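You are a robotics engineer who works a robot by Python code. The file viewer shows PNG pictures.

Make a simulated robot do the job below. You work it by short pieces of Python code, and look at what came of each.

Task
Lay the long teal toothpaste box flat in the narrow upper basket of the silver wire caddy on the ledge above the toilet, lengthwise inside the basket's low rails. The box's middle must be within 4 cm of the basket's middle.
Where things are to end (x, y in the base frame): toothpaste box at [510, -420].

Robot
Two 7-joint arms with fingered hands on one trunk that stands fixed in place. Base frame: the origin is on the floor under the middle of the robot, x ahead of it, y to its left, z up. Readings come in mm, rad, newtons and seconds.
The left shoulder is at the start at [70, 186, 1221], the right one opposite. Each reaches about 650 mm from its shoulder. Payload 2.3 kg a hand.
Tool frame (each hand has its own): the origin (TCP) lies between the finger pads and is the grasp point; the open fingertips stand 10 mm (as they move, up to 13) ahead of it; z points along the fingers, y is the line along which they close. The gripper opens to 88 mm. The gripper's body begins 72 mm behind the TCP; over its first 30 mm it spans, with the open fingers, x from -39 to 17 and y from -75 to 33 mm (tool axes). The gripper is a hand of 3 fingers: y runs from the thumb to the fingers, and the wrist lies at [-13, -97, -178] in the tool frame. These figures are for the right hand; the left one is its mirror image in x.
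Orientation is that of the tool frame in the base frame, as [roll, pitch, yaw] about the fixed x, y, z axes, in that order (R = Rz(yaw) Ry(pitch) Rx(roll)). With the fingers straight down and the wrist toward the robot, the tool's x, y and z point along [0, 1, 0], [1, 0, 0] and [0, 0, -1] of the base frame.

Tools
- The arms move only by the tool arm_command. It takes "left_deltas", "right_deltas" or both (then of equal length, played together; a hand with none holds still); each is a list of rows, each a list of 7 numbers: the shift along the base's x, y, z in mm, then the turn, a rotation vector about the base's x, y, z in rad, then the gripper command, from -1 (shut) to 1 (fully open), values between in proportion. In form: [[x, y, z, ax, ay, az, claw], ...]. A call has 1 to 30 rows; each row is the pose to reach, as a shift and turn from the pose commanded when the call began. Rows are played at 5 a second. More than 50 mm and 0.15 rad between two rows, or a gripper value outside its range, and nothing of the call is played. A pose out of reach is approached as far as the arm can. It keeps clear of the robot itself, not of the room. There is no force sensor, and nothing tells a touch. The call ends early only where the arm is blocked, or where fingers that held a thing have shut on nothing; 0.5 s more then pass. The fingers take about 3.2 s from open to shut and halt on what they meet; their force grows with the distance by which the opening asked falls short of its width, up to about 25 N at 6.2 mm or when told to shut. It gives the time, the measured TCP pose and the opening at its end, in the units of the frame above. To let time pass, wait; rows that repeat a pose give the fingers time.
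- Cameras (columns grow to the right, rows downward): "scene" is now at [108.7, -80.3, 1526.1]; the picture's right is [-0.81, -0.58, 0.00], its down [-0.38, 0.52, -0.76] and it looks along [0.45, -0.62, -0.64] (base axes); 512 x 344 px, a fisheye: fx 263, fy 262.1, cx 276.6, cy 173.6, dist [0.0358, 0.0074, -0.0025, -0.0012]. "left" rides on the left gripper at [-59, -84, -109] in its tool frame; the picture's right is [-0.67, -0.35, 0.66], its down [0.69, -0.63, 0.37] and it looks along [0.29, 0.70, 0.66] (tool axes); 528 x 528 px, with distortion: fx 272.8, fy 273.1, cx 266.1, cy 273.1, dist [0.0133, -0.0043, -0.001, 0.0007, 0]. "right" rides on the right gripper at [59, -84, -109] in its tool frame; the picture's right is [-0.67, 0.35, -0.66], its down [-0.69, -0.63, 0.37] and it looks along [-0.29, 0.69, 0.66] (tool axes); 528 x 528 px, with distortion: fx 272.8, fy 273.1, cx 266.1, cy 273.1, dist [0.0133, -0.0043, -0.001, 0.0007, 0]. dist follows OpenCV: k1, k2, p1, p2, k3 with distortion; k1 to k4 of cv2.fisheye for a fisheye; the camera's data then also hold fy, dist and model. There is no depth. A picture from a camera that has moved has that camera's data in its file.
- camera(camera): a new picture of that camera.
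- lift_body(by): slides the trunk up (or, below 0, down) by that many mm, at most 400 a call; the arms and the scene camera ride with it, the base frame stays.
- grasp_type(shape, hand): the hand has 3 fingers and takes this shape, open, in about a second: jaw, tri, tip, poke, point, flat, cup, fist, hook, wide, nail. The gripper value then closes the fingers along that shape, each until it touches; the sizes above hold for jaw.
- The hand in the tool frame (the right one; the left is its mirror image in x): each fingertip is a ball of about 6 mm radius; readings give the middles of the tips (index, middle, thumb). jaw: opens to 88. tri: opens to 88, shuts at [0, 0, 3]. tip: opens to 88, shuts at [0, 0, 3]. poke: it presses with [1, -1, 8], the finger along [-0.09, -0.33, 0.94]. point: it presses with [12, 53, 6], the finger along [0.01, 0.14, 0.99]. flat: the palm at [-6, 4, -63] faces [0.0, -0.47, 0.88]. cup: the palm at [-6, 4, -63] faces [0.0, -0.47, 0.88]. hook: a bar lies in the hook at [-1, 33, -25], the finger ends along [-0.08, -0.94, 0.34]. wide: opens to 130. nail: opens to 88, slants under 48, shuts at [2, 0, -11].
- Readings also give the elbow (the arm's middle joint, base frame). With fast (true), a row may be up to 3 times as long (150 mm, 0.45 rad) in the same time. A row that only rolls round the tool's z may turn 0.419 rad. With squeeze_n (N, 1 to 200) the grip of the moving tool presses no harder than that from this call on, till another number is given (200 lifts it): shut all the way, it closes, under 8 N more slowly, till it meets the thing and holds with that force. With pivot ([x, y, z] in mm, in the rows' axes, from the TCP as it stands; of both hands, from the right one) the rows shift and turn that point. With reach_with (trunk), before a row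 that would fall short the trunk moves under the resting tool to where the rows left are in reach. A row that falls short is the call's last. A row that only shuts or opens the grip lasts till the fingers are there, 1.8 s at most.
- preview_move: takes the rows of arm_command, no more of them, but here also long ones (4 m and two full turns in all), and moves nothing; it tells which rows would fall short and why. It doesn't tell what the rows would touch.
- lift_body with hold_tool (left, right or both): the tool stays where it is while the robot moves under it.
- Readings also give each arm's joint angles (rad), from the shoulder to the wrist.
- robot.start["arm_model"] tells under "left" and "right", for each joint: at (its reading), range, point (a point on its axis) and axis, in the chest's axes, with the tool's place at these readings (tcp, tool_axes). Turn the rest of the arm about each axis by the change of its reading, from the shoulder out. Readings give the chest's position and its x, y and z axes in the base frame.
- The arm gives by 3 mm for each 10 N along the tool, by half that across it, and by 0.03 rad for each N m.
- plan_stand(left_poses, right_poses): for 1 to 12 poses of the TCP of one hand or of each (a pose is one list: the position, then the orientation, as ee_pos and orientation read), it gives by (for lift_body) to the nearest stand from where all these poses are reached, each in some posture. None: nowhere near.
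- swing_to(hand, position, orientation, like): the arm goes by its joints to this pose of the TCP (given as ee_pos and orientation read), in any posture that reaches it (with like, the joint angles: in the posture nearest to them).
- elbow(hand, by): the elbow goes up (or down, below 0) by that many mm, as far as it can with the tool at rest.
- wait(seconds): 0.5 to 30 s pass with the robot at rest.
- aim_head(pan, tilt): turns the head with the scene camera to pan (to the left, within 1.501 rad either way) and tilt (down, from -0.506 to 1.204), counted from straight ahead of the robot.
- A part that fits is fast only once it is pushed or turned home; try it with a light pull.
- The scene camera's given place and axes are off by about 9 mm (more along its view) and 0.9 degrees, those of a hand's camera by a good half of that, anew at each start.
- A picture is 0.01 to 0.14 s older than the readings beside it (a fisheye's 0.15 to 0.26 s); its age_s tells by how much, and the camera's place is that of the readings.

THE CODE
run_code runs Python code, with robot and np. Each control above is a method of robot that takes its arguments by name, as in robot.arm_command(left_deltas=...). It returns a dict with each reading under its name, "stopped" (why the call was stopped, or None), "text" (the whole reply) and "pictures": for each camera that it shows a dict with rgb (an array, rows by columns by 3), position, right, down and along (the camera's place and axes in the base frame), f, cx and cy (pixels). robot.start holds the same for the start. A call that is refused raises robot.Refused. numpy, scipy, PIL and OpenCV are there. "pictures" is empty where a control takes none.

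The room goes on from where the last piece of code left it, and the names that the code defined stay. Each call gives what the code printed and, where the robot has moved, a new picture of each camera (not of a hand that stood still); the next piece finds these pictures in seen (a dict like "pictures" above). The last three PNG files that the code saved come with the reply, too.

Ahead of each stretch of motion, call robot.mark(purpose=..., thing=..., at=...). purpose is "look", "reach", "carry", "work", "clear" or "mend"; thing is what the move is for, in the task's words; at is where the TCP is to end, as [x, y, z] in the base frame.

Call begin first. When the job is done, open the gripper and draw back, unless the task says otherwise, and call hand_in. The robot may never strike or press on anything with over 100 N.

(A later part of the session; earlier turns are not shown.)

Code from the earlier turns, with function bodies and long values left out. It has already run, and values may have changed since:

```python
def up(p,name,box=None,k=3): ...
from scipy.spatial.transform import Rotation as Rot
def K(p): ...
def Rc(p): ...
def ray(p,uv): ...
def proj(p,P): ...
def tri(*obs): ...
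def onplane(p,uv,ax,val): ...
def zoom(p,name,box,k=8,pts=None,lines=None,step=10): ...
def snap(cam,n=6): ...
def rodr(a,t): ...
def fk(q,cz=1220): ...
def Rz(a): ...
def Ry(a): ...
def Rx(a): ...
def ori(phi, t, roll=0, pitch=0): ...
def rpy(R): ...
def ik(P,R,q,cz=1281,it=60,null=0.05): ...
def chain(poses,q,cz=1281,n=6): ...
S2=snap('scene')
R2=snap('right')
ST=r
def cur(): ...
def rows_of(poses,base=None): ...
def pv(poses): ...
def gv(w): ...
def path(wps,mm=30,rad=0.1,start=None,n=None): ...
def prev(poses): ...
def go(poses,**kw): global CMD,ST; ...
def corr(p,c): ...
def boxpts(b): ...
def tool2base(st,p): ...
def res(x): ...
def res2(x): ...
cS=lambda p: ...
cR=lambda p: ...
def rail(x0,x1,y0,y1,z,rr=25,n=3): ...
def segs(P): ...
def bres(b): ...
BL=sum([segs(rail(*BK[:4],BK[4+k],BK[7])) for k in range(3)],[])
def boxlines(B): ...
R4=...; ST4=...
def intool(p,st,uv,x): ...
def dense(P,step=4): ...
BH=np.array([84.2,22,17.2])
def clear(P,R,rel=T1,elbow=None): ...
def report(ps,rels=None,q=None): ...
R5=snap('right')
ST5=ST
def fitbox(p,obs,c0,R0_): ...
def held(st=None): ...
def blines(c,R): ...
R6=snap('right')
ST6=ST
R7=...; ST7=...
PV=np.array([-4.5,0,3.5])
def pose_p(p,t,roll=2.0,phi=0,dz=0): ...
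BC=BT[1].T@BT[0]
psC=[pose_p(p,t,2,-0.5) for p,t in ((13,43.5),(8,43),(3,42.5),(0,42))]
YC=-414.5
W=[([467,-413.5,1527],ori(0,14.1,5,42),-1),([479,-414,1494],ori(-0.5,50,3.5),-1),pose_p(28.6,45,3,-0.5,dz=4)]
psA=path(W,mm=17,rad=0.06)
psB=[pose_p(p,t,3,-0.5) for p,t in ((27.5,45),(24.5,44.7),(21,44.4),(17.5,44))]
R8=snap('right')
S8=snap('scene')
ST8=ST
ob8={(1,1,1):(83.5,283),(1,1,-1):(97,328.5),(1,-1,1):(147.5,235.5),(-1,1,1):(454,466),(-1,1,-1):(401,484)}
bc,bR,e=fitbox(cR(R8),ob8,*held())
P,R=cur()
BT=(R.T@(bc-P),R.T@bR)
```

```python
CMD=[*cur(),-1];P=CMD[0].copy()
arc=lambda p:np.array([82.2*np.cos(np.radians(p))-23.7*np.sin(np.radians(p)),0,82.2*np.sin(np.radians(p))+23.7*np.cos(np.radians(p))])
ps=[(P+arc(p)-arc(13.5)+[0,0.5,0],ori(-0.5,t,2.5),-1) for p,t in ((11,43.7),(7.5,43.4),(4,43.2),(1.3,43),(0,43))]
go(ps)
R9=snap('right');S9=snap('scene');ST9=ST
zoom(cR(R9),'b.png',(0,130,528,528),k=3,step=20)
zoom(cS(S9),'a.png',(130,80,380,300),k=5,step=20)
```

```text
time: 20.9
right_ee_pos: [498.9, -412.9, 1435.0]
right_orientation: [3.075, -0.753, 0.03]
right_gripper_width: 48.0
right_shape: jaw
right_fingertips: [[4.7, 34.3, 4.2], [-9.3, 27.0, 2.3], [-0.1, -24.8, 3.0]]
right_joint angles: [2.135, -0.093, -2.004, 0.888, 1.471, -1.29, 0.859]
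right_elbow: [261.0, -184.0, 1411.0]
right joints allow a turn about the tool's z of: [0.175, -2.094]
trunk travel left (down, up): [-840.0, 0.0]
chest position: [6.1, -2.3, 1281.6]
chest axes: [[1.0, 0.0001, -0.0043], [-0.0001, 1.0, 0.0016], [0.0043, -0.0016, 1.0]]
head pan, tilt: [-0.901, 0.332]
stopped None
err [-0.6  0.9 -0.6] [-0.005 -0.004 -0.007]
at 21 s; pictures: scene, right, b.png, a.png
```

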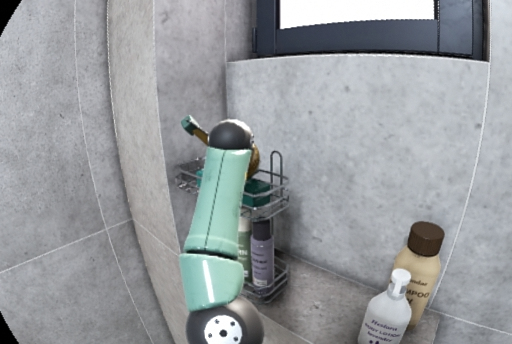

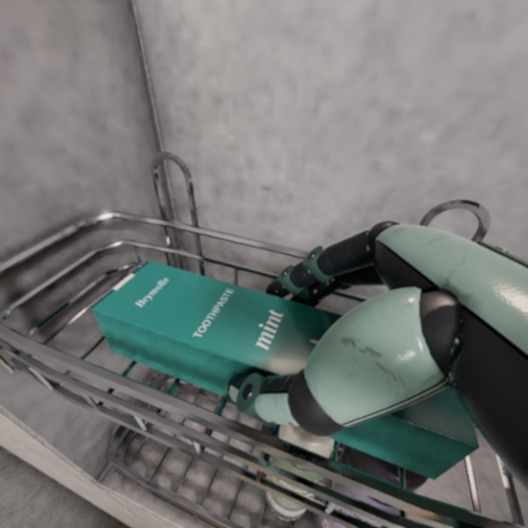

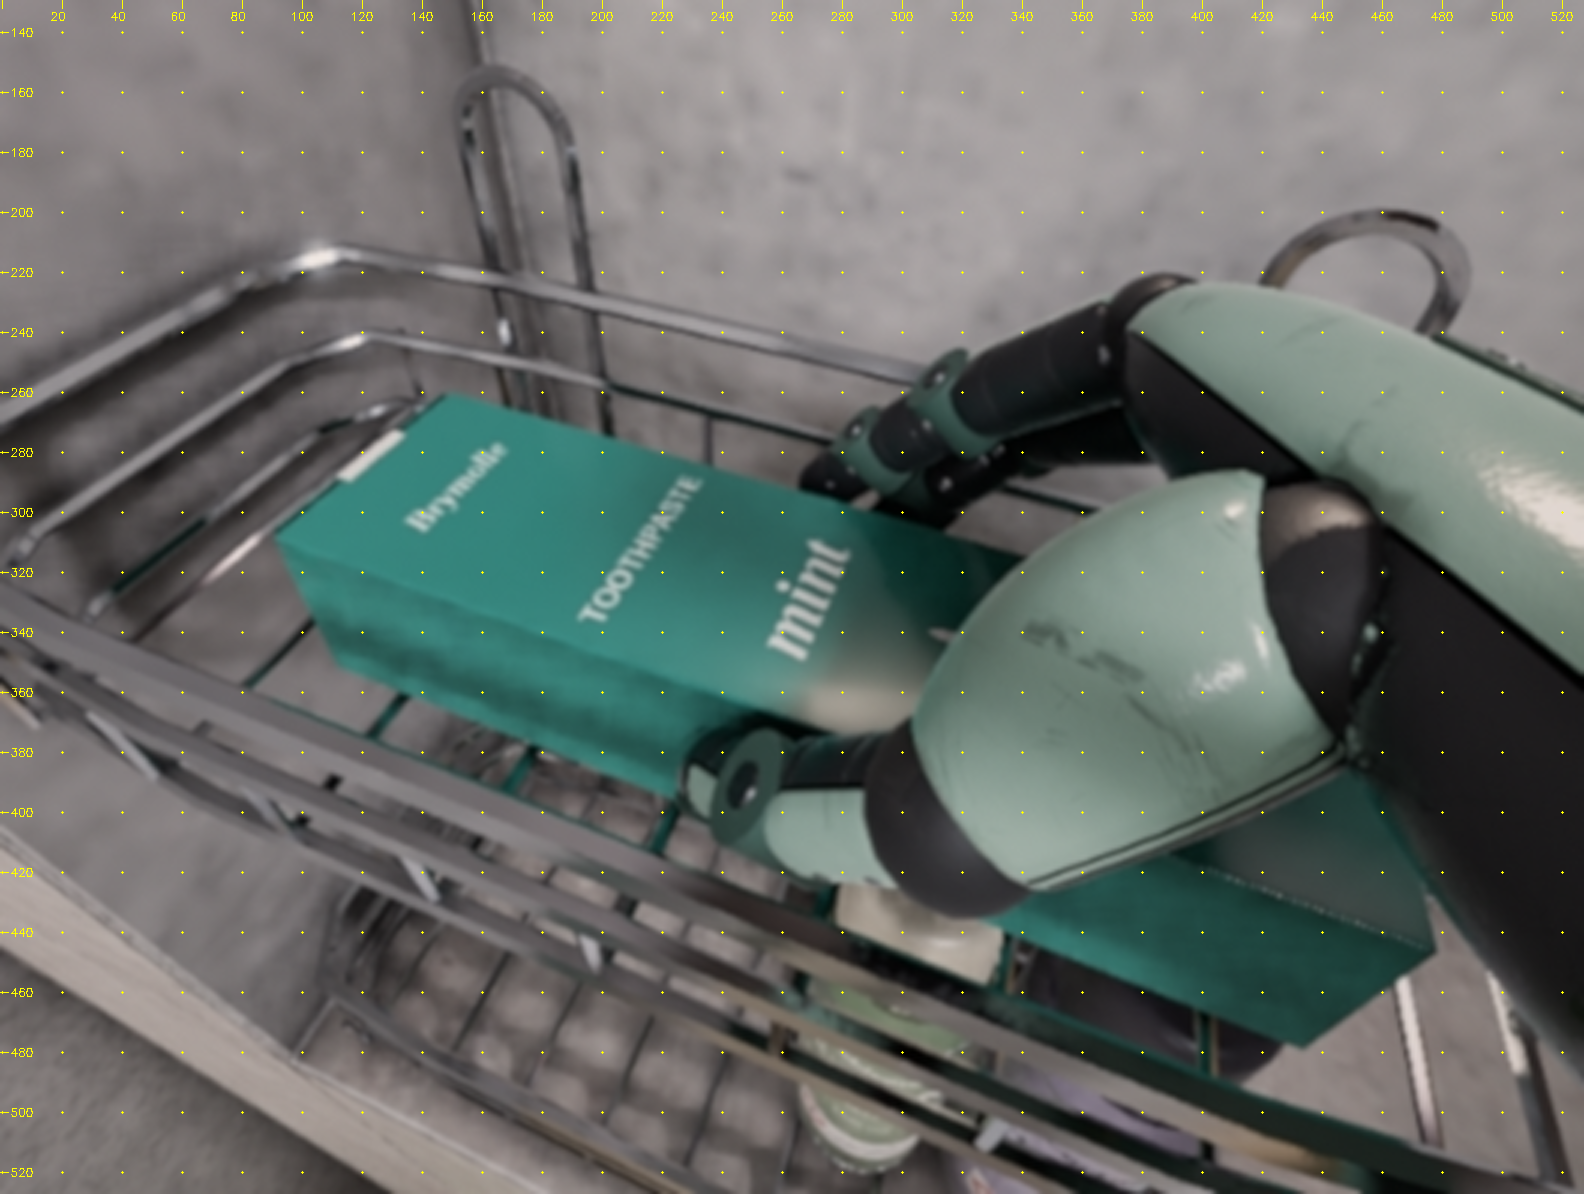

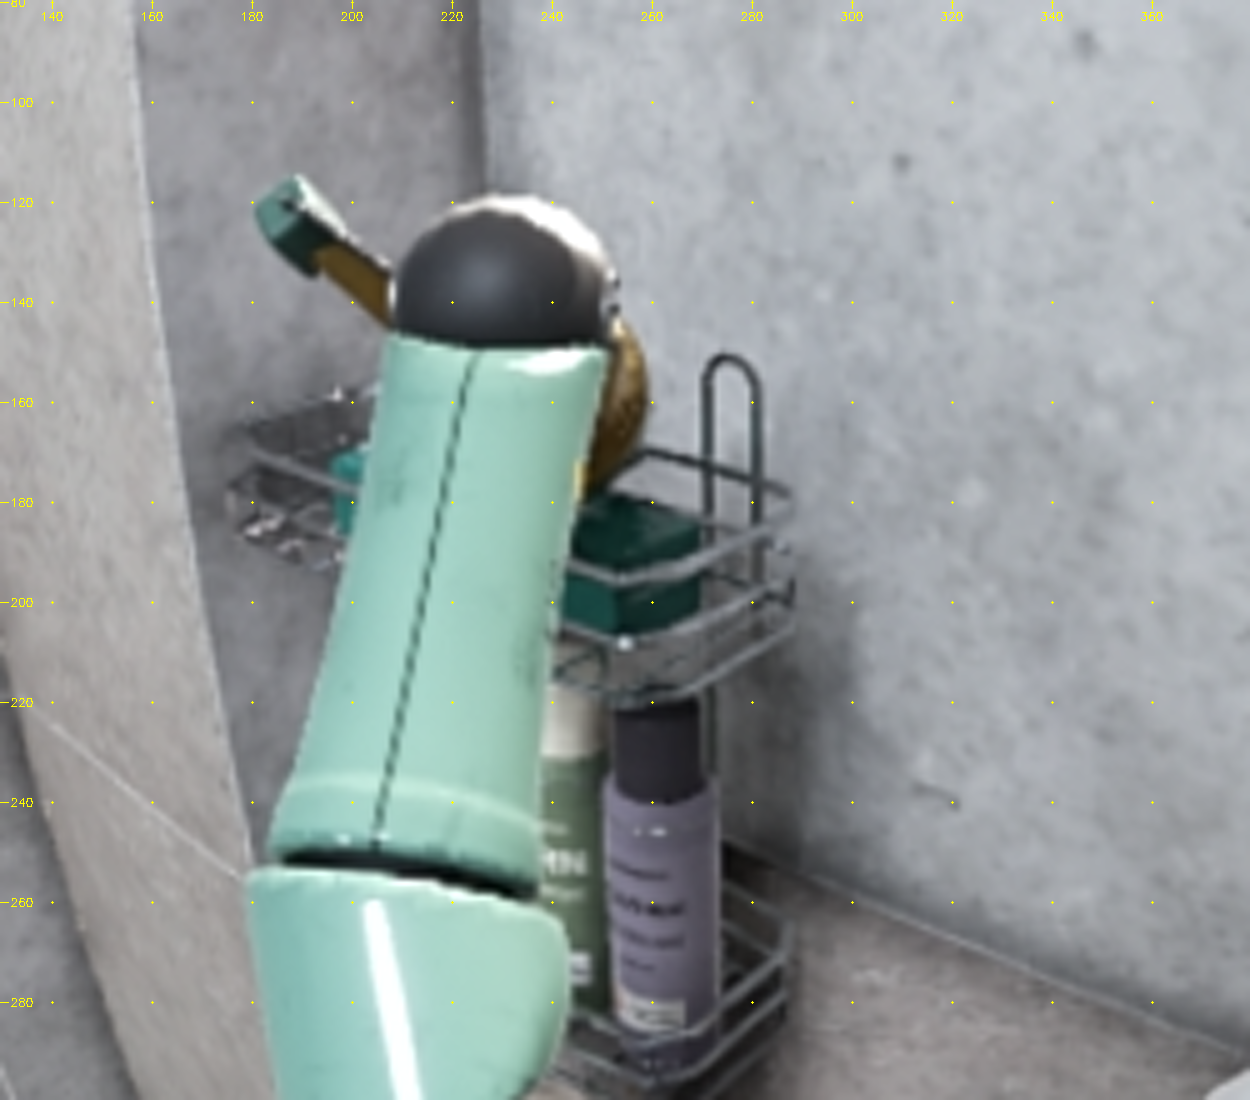

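```python
ob9={(1,1,1):(90.5,307.5),(1,1,-1):(112.5,351),(1,-1,1):(147.5,259.5),(-1,1,1):(478.5,446),(-1,1,-1):(433.5,479)}
bc,bR,e=fitbox(cR(R9),ob9,*held());print(bc,np.degrees(rpy(bR)),e)
g=gv(58)
st=[CMD[0],CMD[1],g]
psR=path([([484,-411.5,1462],ori(-0.5,45,3),g),([455,-403,1492],ori(0,48,4),g),([375,-375,1515],ori(5,48,4),1)],mm=22,start=st)
for P,R,gg in psR:
    o,_=clear(P,R);print(P.round(),round(gg,2),{k:round(v) for k,v in o.items() if k[0]=='h' and v<40})
print(prev([tuple(st)]+psR))
```

```text
[ 500.375 -413.491 1425.781] [ 0.998 -0.133 -0.616] [-0.8  0.5 -0.9 -0.6  1.8  0.2 -0.7  0.4  1.  -0.7]
[ 496. -414. 1442.] 0.32 {'h_rails': -1, 'h_lowrails': 29, 'h_loops': 18}
[ 488. -412. 1456.] 0.32 {'h_rails': 6, 'h_loops': 15}
[ 477. -410. 1471.] 0.32 {'h_rails': 13, 'h_loops': 13}
[ 463. -406. 1486.] 0.32 {'h_rails': 24, 'h_loops': 17}
[ 449. -401. 1495.] 0.33 {'h_rails': 32, 'h_loops': 23}
[ 433. -396. 1503.] 0.4 {'h_rails': 39, 'h_loops': 29}
[ 415. -390. 1509.] 0.54 {'h_loops': 38}
[ 397. -383. 1513.] 0.74 {}
[ 382. -377. 1515.] 0.92 {}
[ 375. -375. 1515.] 1.0 {}
every row is in reach
right fingertips at the last pose, as now bent (base frame): [[385.0, -408.0, 1517.0], [374.0, -403.0, 1507.0], [376.0, -350.0, 1510.0]]
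at 21 s; pictures: scene
```

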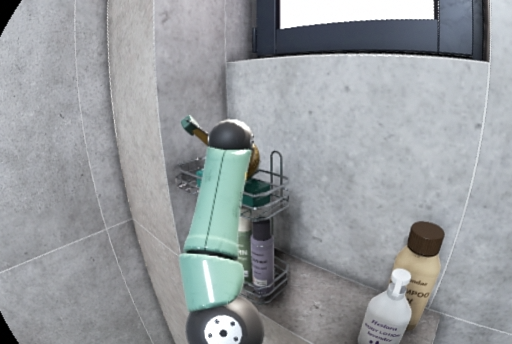

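```python
robot.mark(purpose="clear",thing="toothpaste box",at=[375,-375,1515])
g=gv(55)
go([(CMD[0],CMD[1],g)])
ft=np.array(ST['right_fingertips'])
if ft[1,1]>30.5 and ft[0,1]>30.5 and ft[2,1]<-29.5:
    psR=path([([484,-413.5,1462],ori(-0.5,45,3),g),([455,-404,1492],ori(0,48,4),g),([375,-375,1515],ori(5,48,4),1)],mm=22)
    txt=prev(psR);print(txt)
    if txt.startswith('every row'):go(psR)
R10=snap('right');S10=snap('scene')
zoom(cR(R10),'b.png',(0,130,528,528),k=3,step=20,lines=blines(bc,bR))
zoom(cS(S10),'a.png',(130,80,380,320),k=5,step=20)
```

```text
time: 22.0
right_ee_pos: [499.1, -413.3, 1434.5]
right_orientation: [3.077, -0.753, 0.028]
right_gripper_width: 49.4
right_shape: jaw
right_fingertips: [[5.6, 29.0, 4.6], [-9.1, 30.0, 3.1], [0.1, -28.9, 3.4]]
right_joint angles: [2.135, -0.094, -2.004, 0.89, 1.471, -1.292, 0.859]
right_elbow: [261.0, -184.0, 1411.0]
right joints allow a turn about the tool's z of: [0.175, -2.094]
trunk travel left (down, up): [-840.0, 0.0]
chest position: [6.5, -2.7, 1281.5]
chest axes: [[1.0, 0.0, -0.0046], [0.0, 1.0, 0.0019], [0.0046, -0.0019, 1.0]]
head pan, tilt: [-0.901, 0.332]
stopped None
err [-0.4  0.5 -1.1] [-0.004 -0.004 -0.007]
at 22 s; pictures: scene, b.png, a.png
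```

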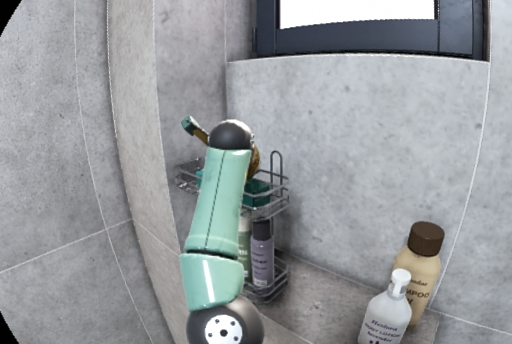

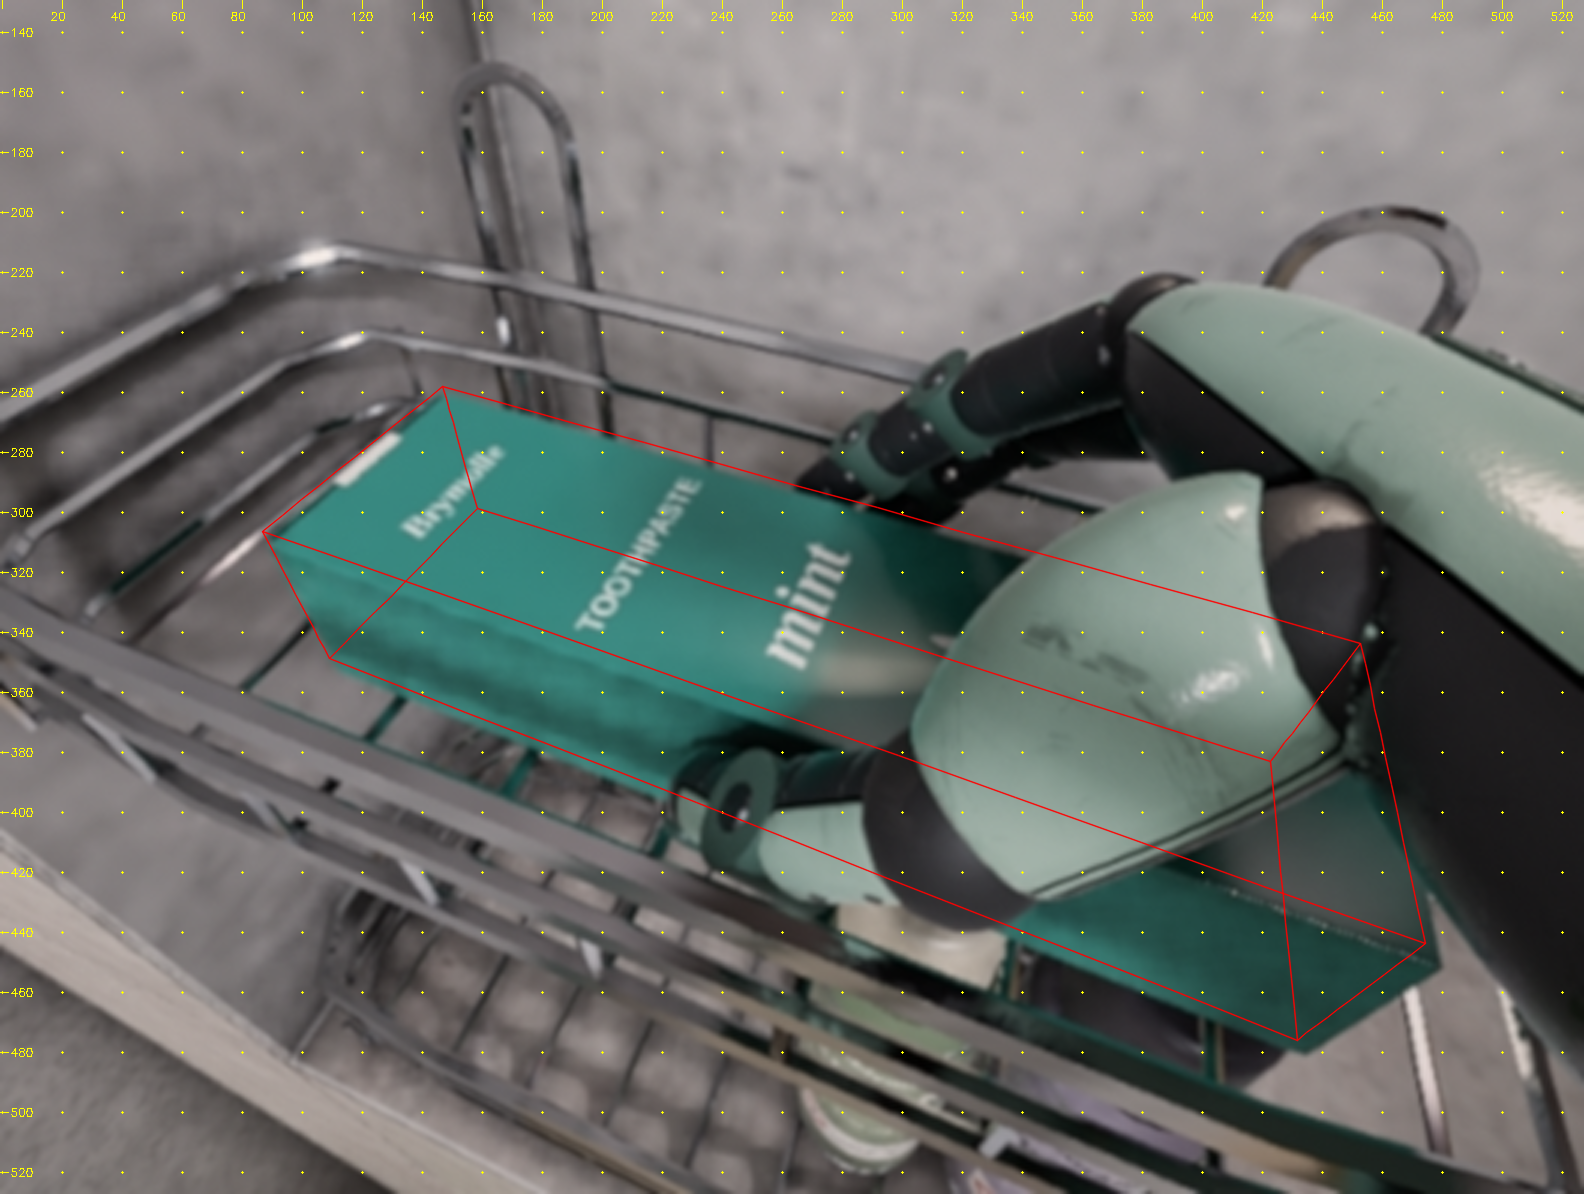

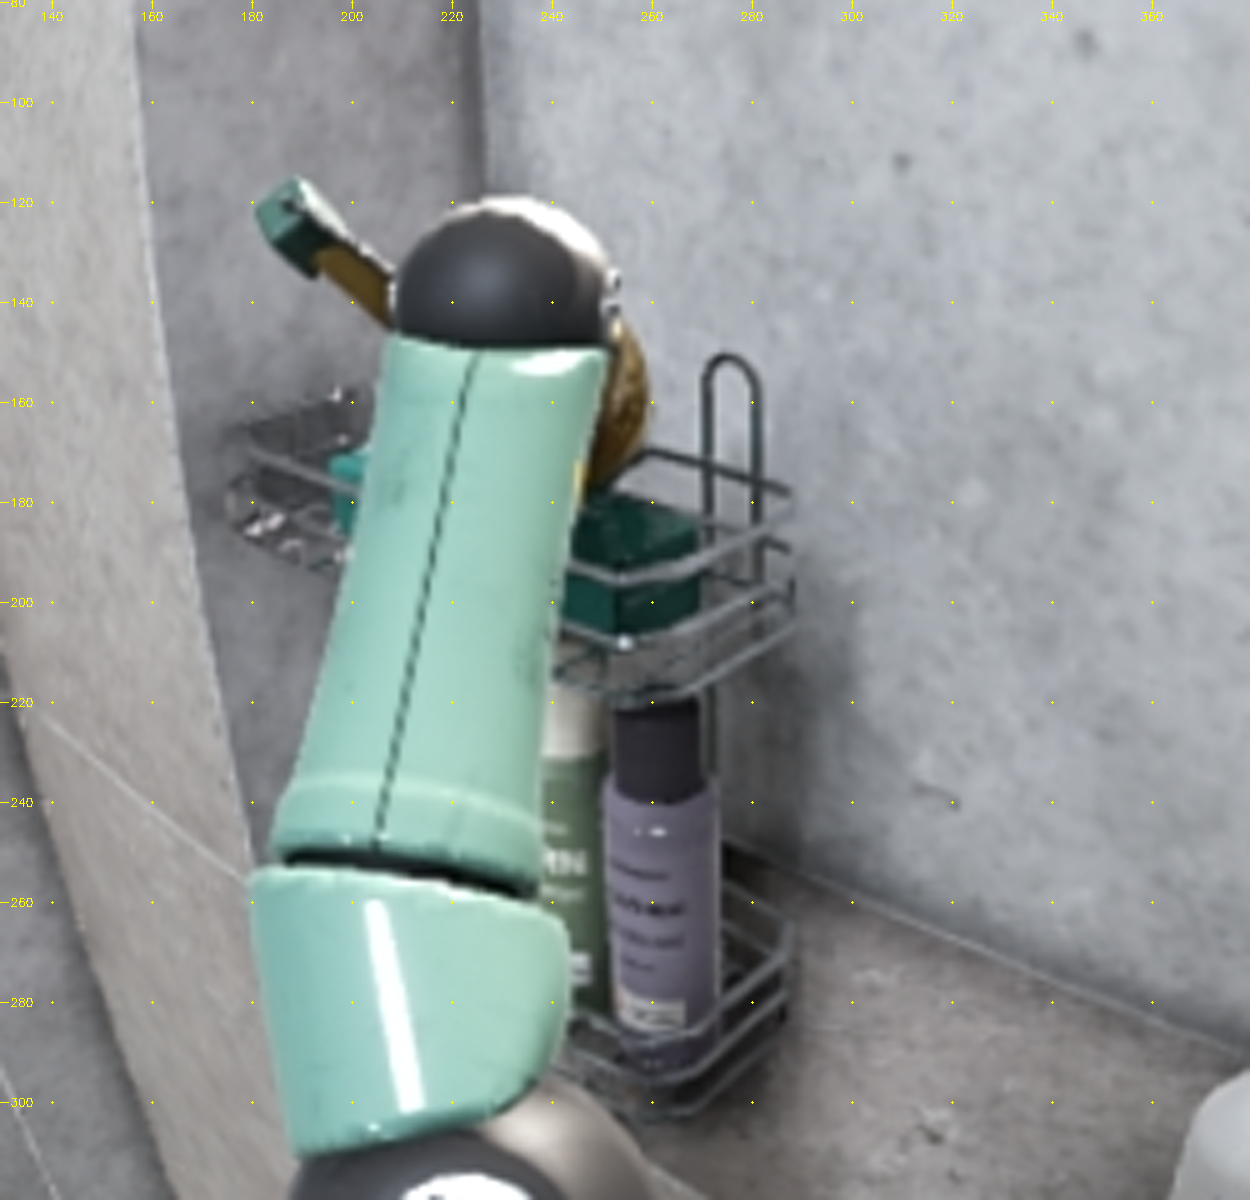

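```python
g=gv(61);st=[CMD[0],CMD[1],g]
psR=[tuple(st)]+path([([484,-413.5,1462],ori(-0.5,45,3),g),([455,-404,1492],ori(0,48,4),g),([375,-375,1515],ori(5,48,4),1)],mm=22,start=st)
txt=prev(psR);print(txt)
if txt.startswith('every row'):go(psR)
R10=snap('right');S10=snap('scene')
zoom(cR(R10),'b.png',(0,130,528,528),k=3,step=20,lines=blines(bc,bR))
zoom(cS(S10),'a.png',(130,80,460,344),k=4,step=20)
```

```text
every row is in reach
right fingertips at the last pose, as now bent (base frame): [[385.0, -403.0, 1516.0], [374.0, -406.0, 1507.0], [375.0, -346.0, 1509.0]]
time: 25.3
right_ee_pos: [375.5, -376.0, 1513.6]
right_orientation: [3.022, -0.833, 0.172]
right_gripper_width: 87.6
right_shape: jaw
right_fingertips: [[5.5, 48.8, 1.8], [-9.4, 49.9, 3.3], [0.1, -50.5, 0.7]]
right_joint angles: [2.417, -0.293, -2.091, 1.297, 1.438, -1.496, 0.426]
right_elbow: [211.2, -140.6, 1455.6]
right joints allow a turn about the tool's z of: [0.524, 0.0]
trunk travel left (down, up): [-840.0, 0.0]
chest position: [5.6, -2.3, 1281.1]
chest axes: [[1.0, 0.0, -0.0039], [0.0, 1.0, 0.0015], [0.0039, -0.0015, 1.0]]
head pan, tilt: [-0.901, 0.332]
stopped None
err [ 0.5 -1.  -1.4] [-0.011  0.    -0.004]
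at 25 s; pictures: scene, right, b.png, a.png
```

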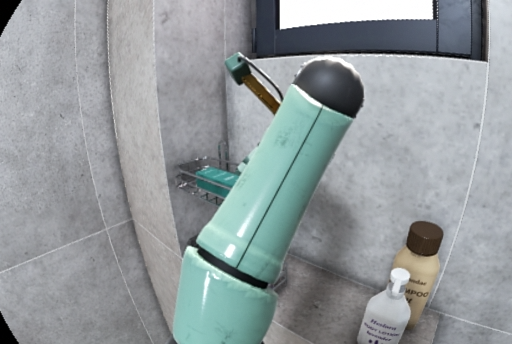

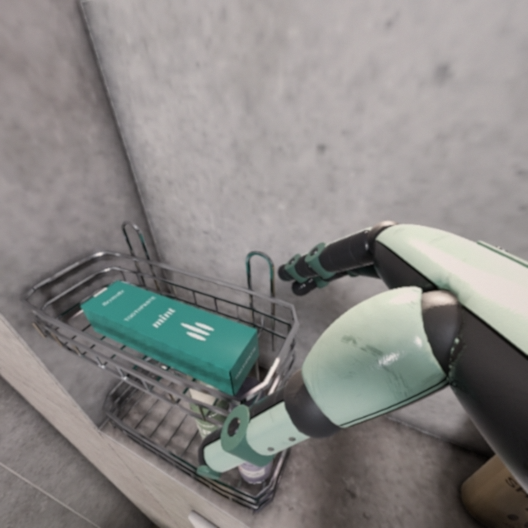

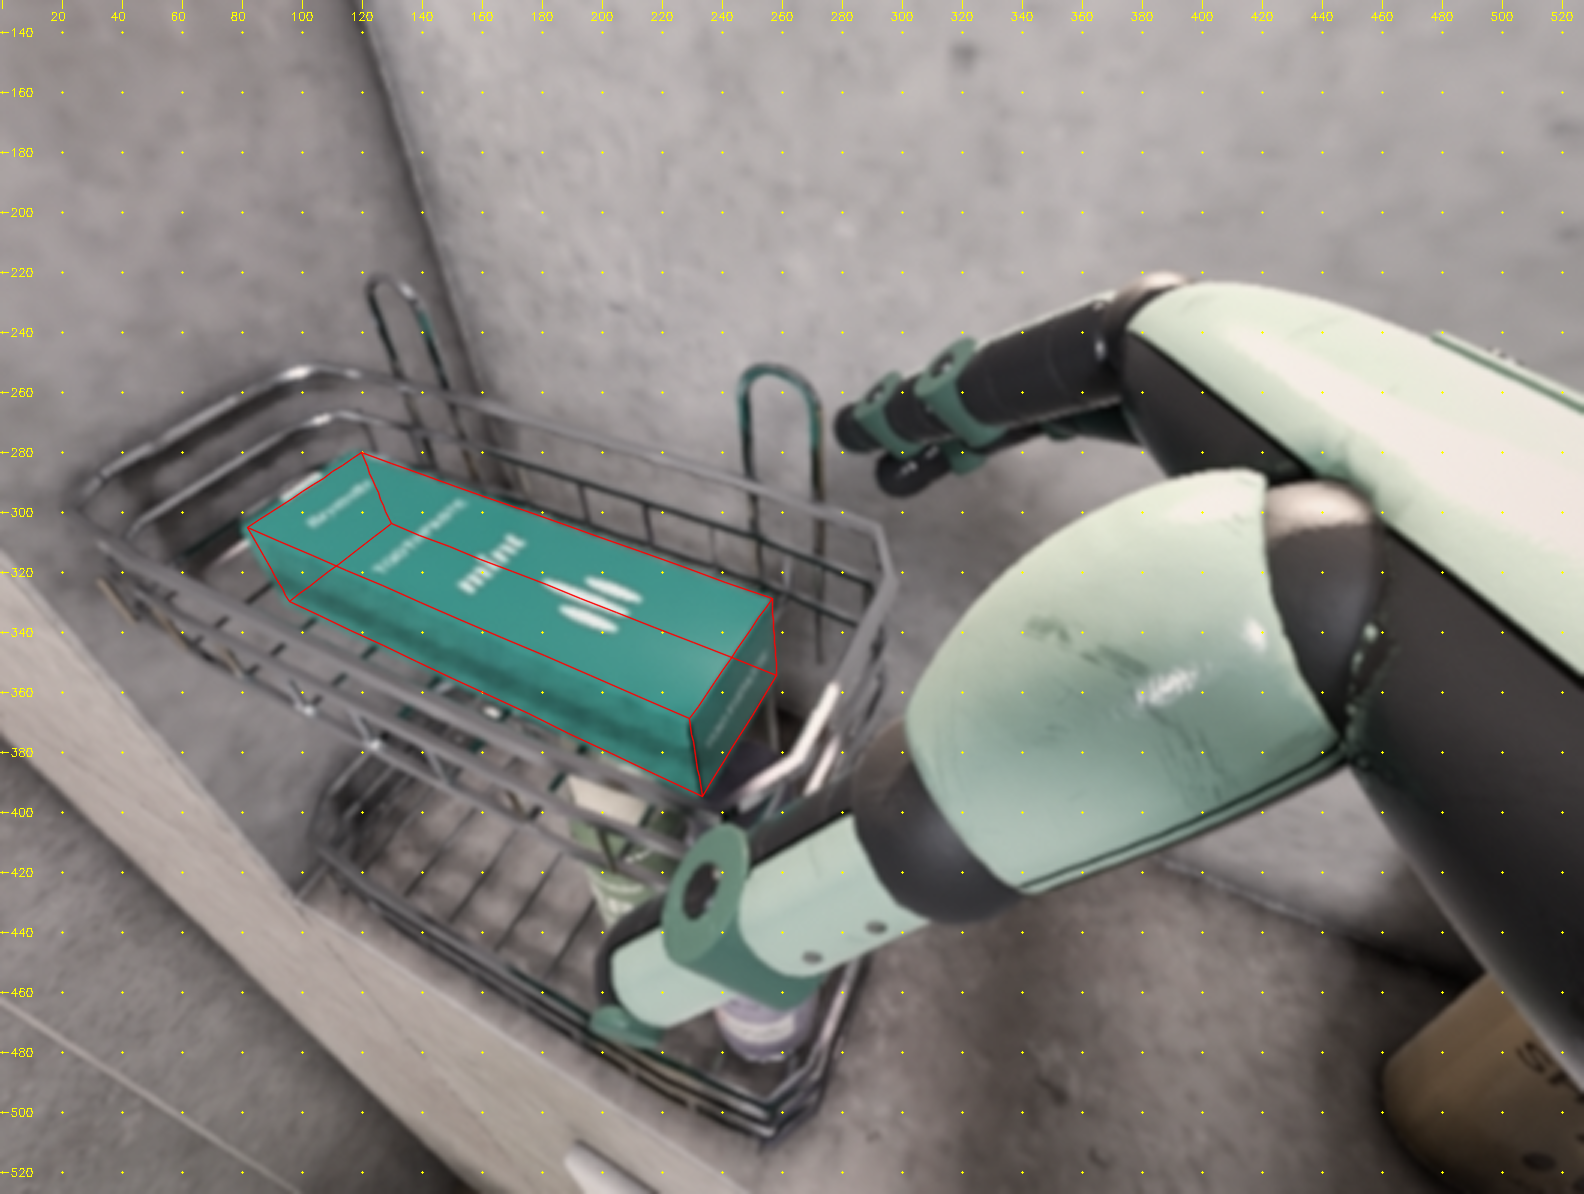

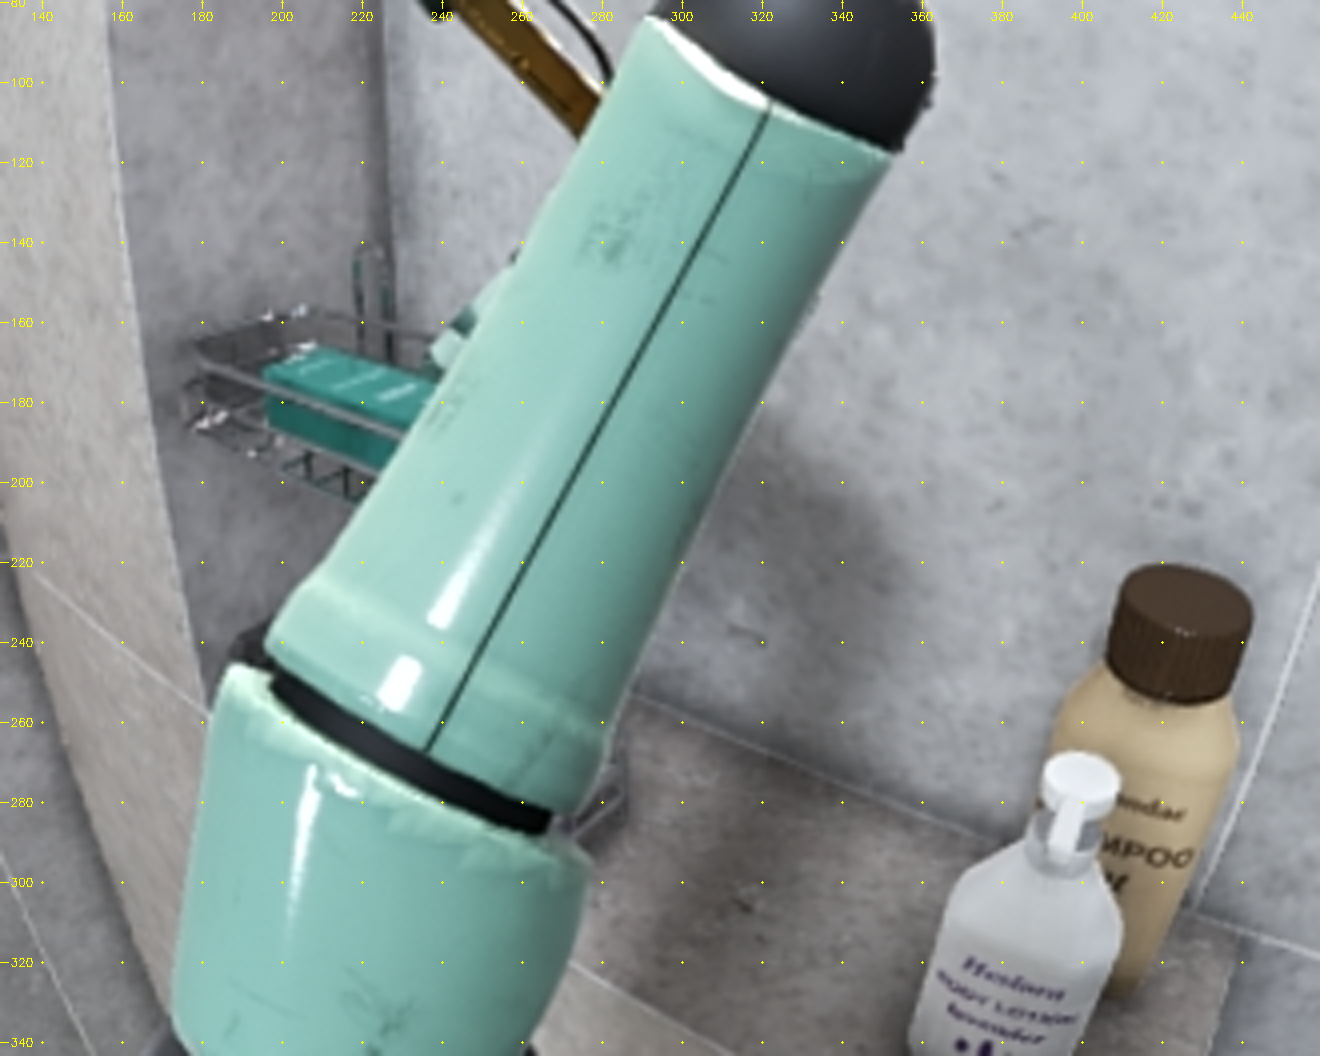

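Request:
hand_in()

```text
Handed in.
```

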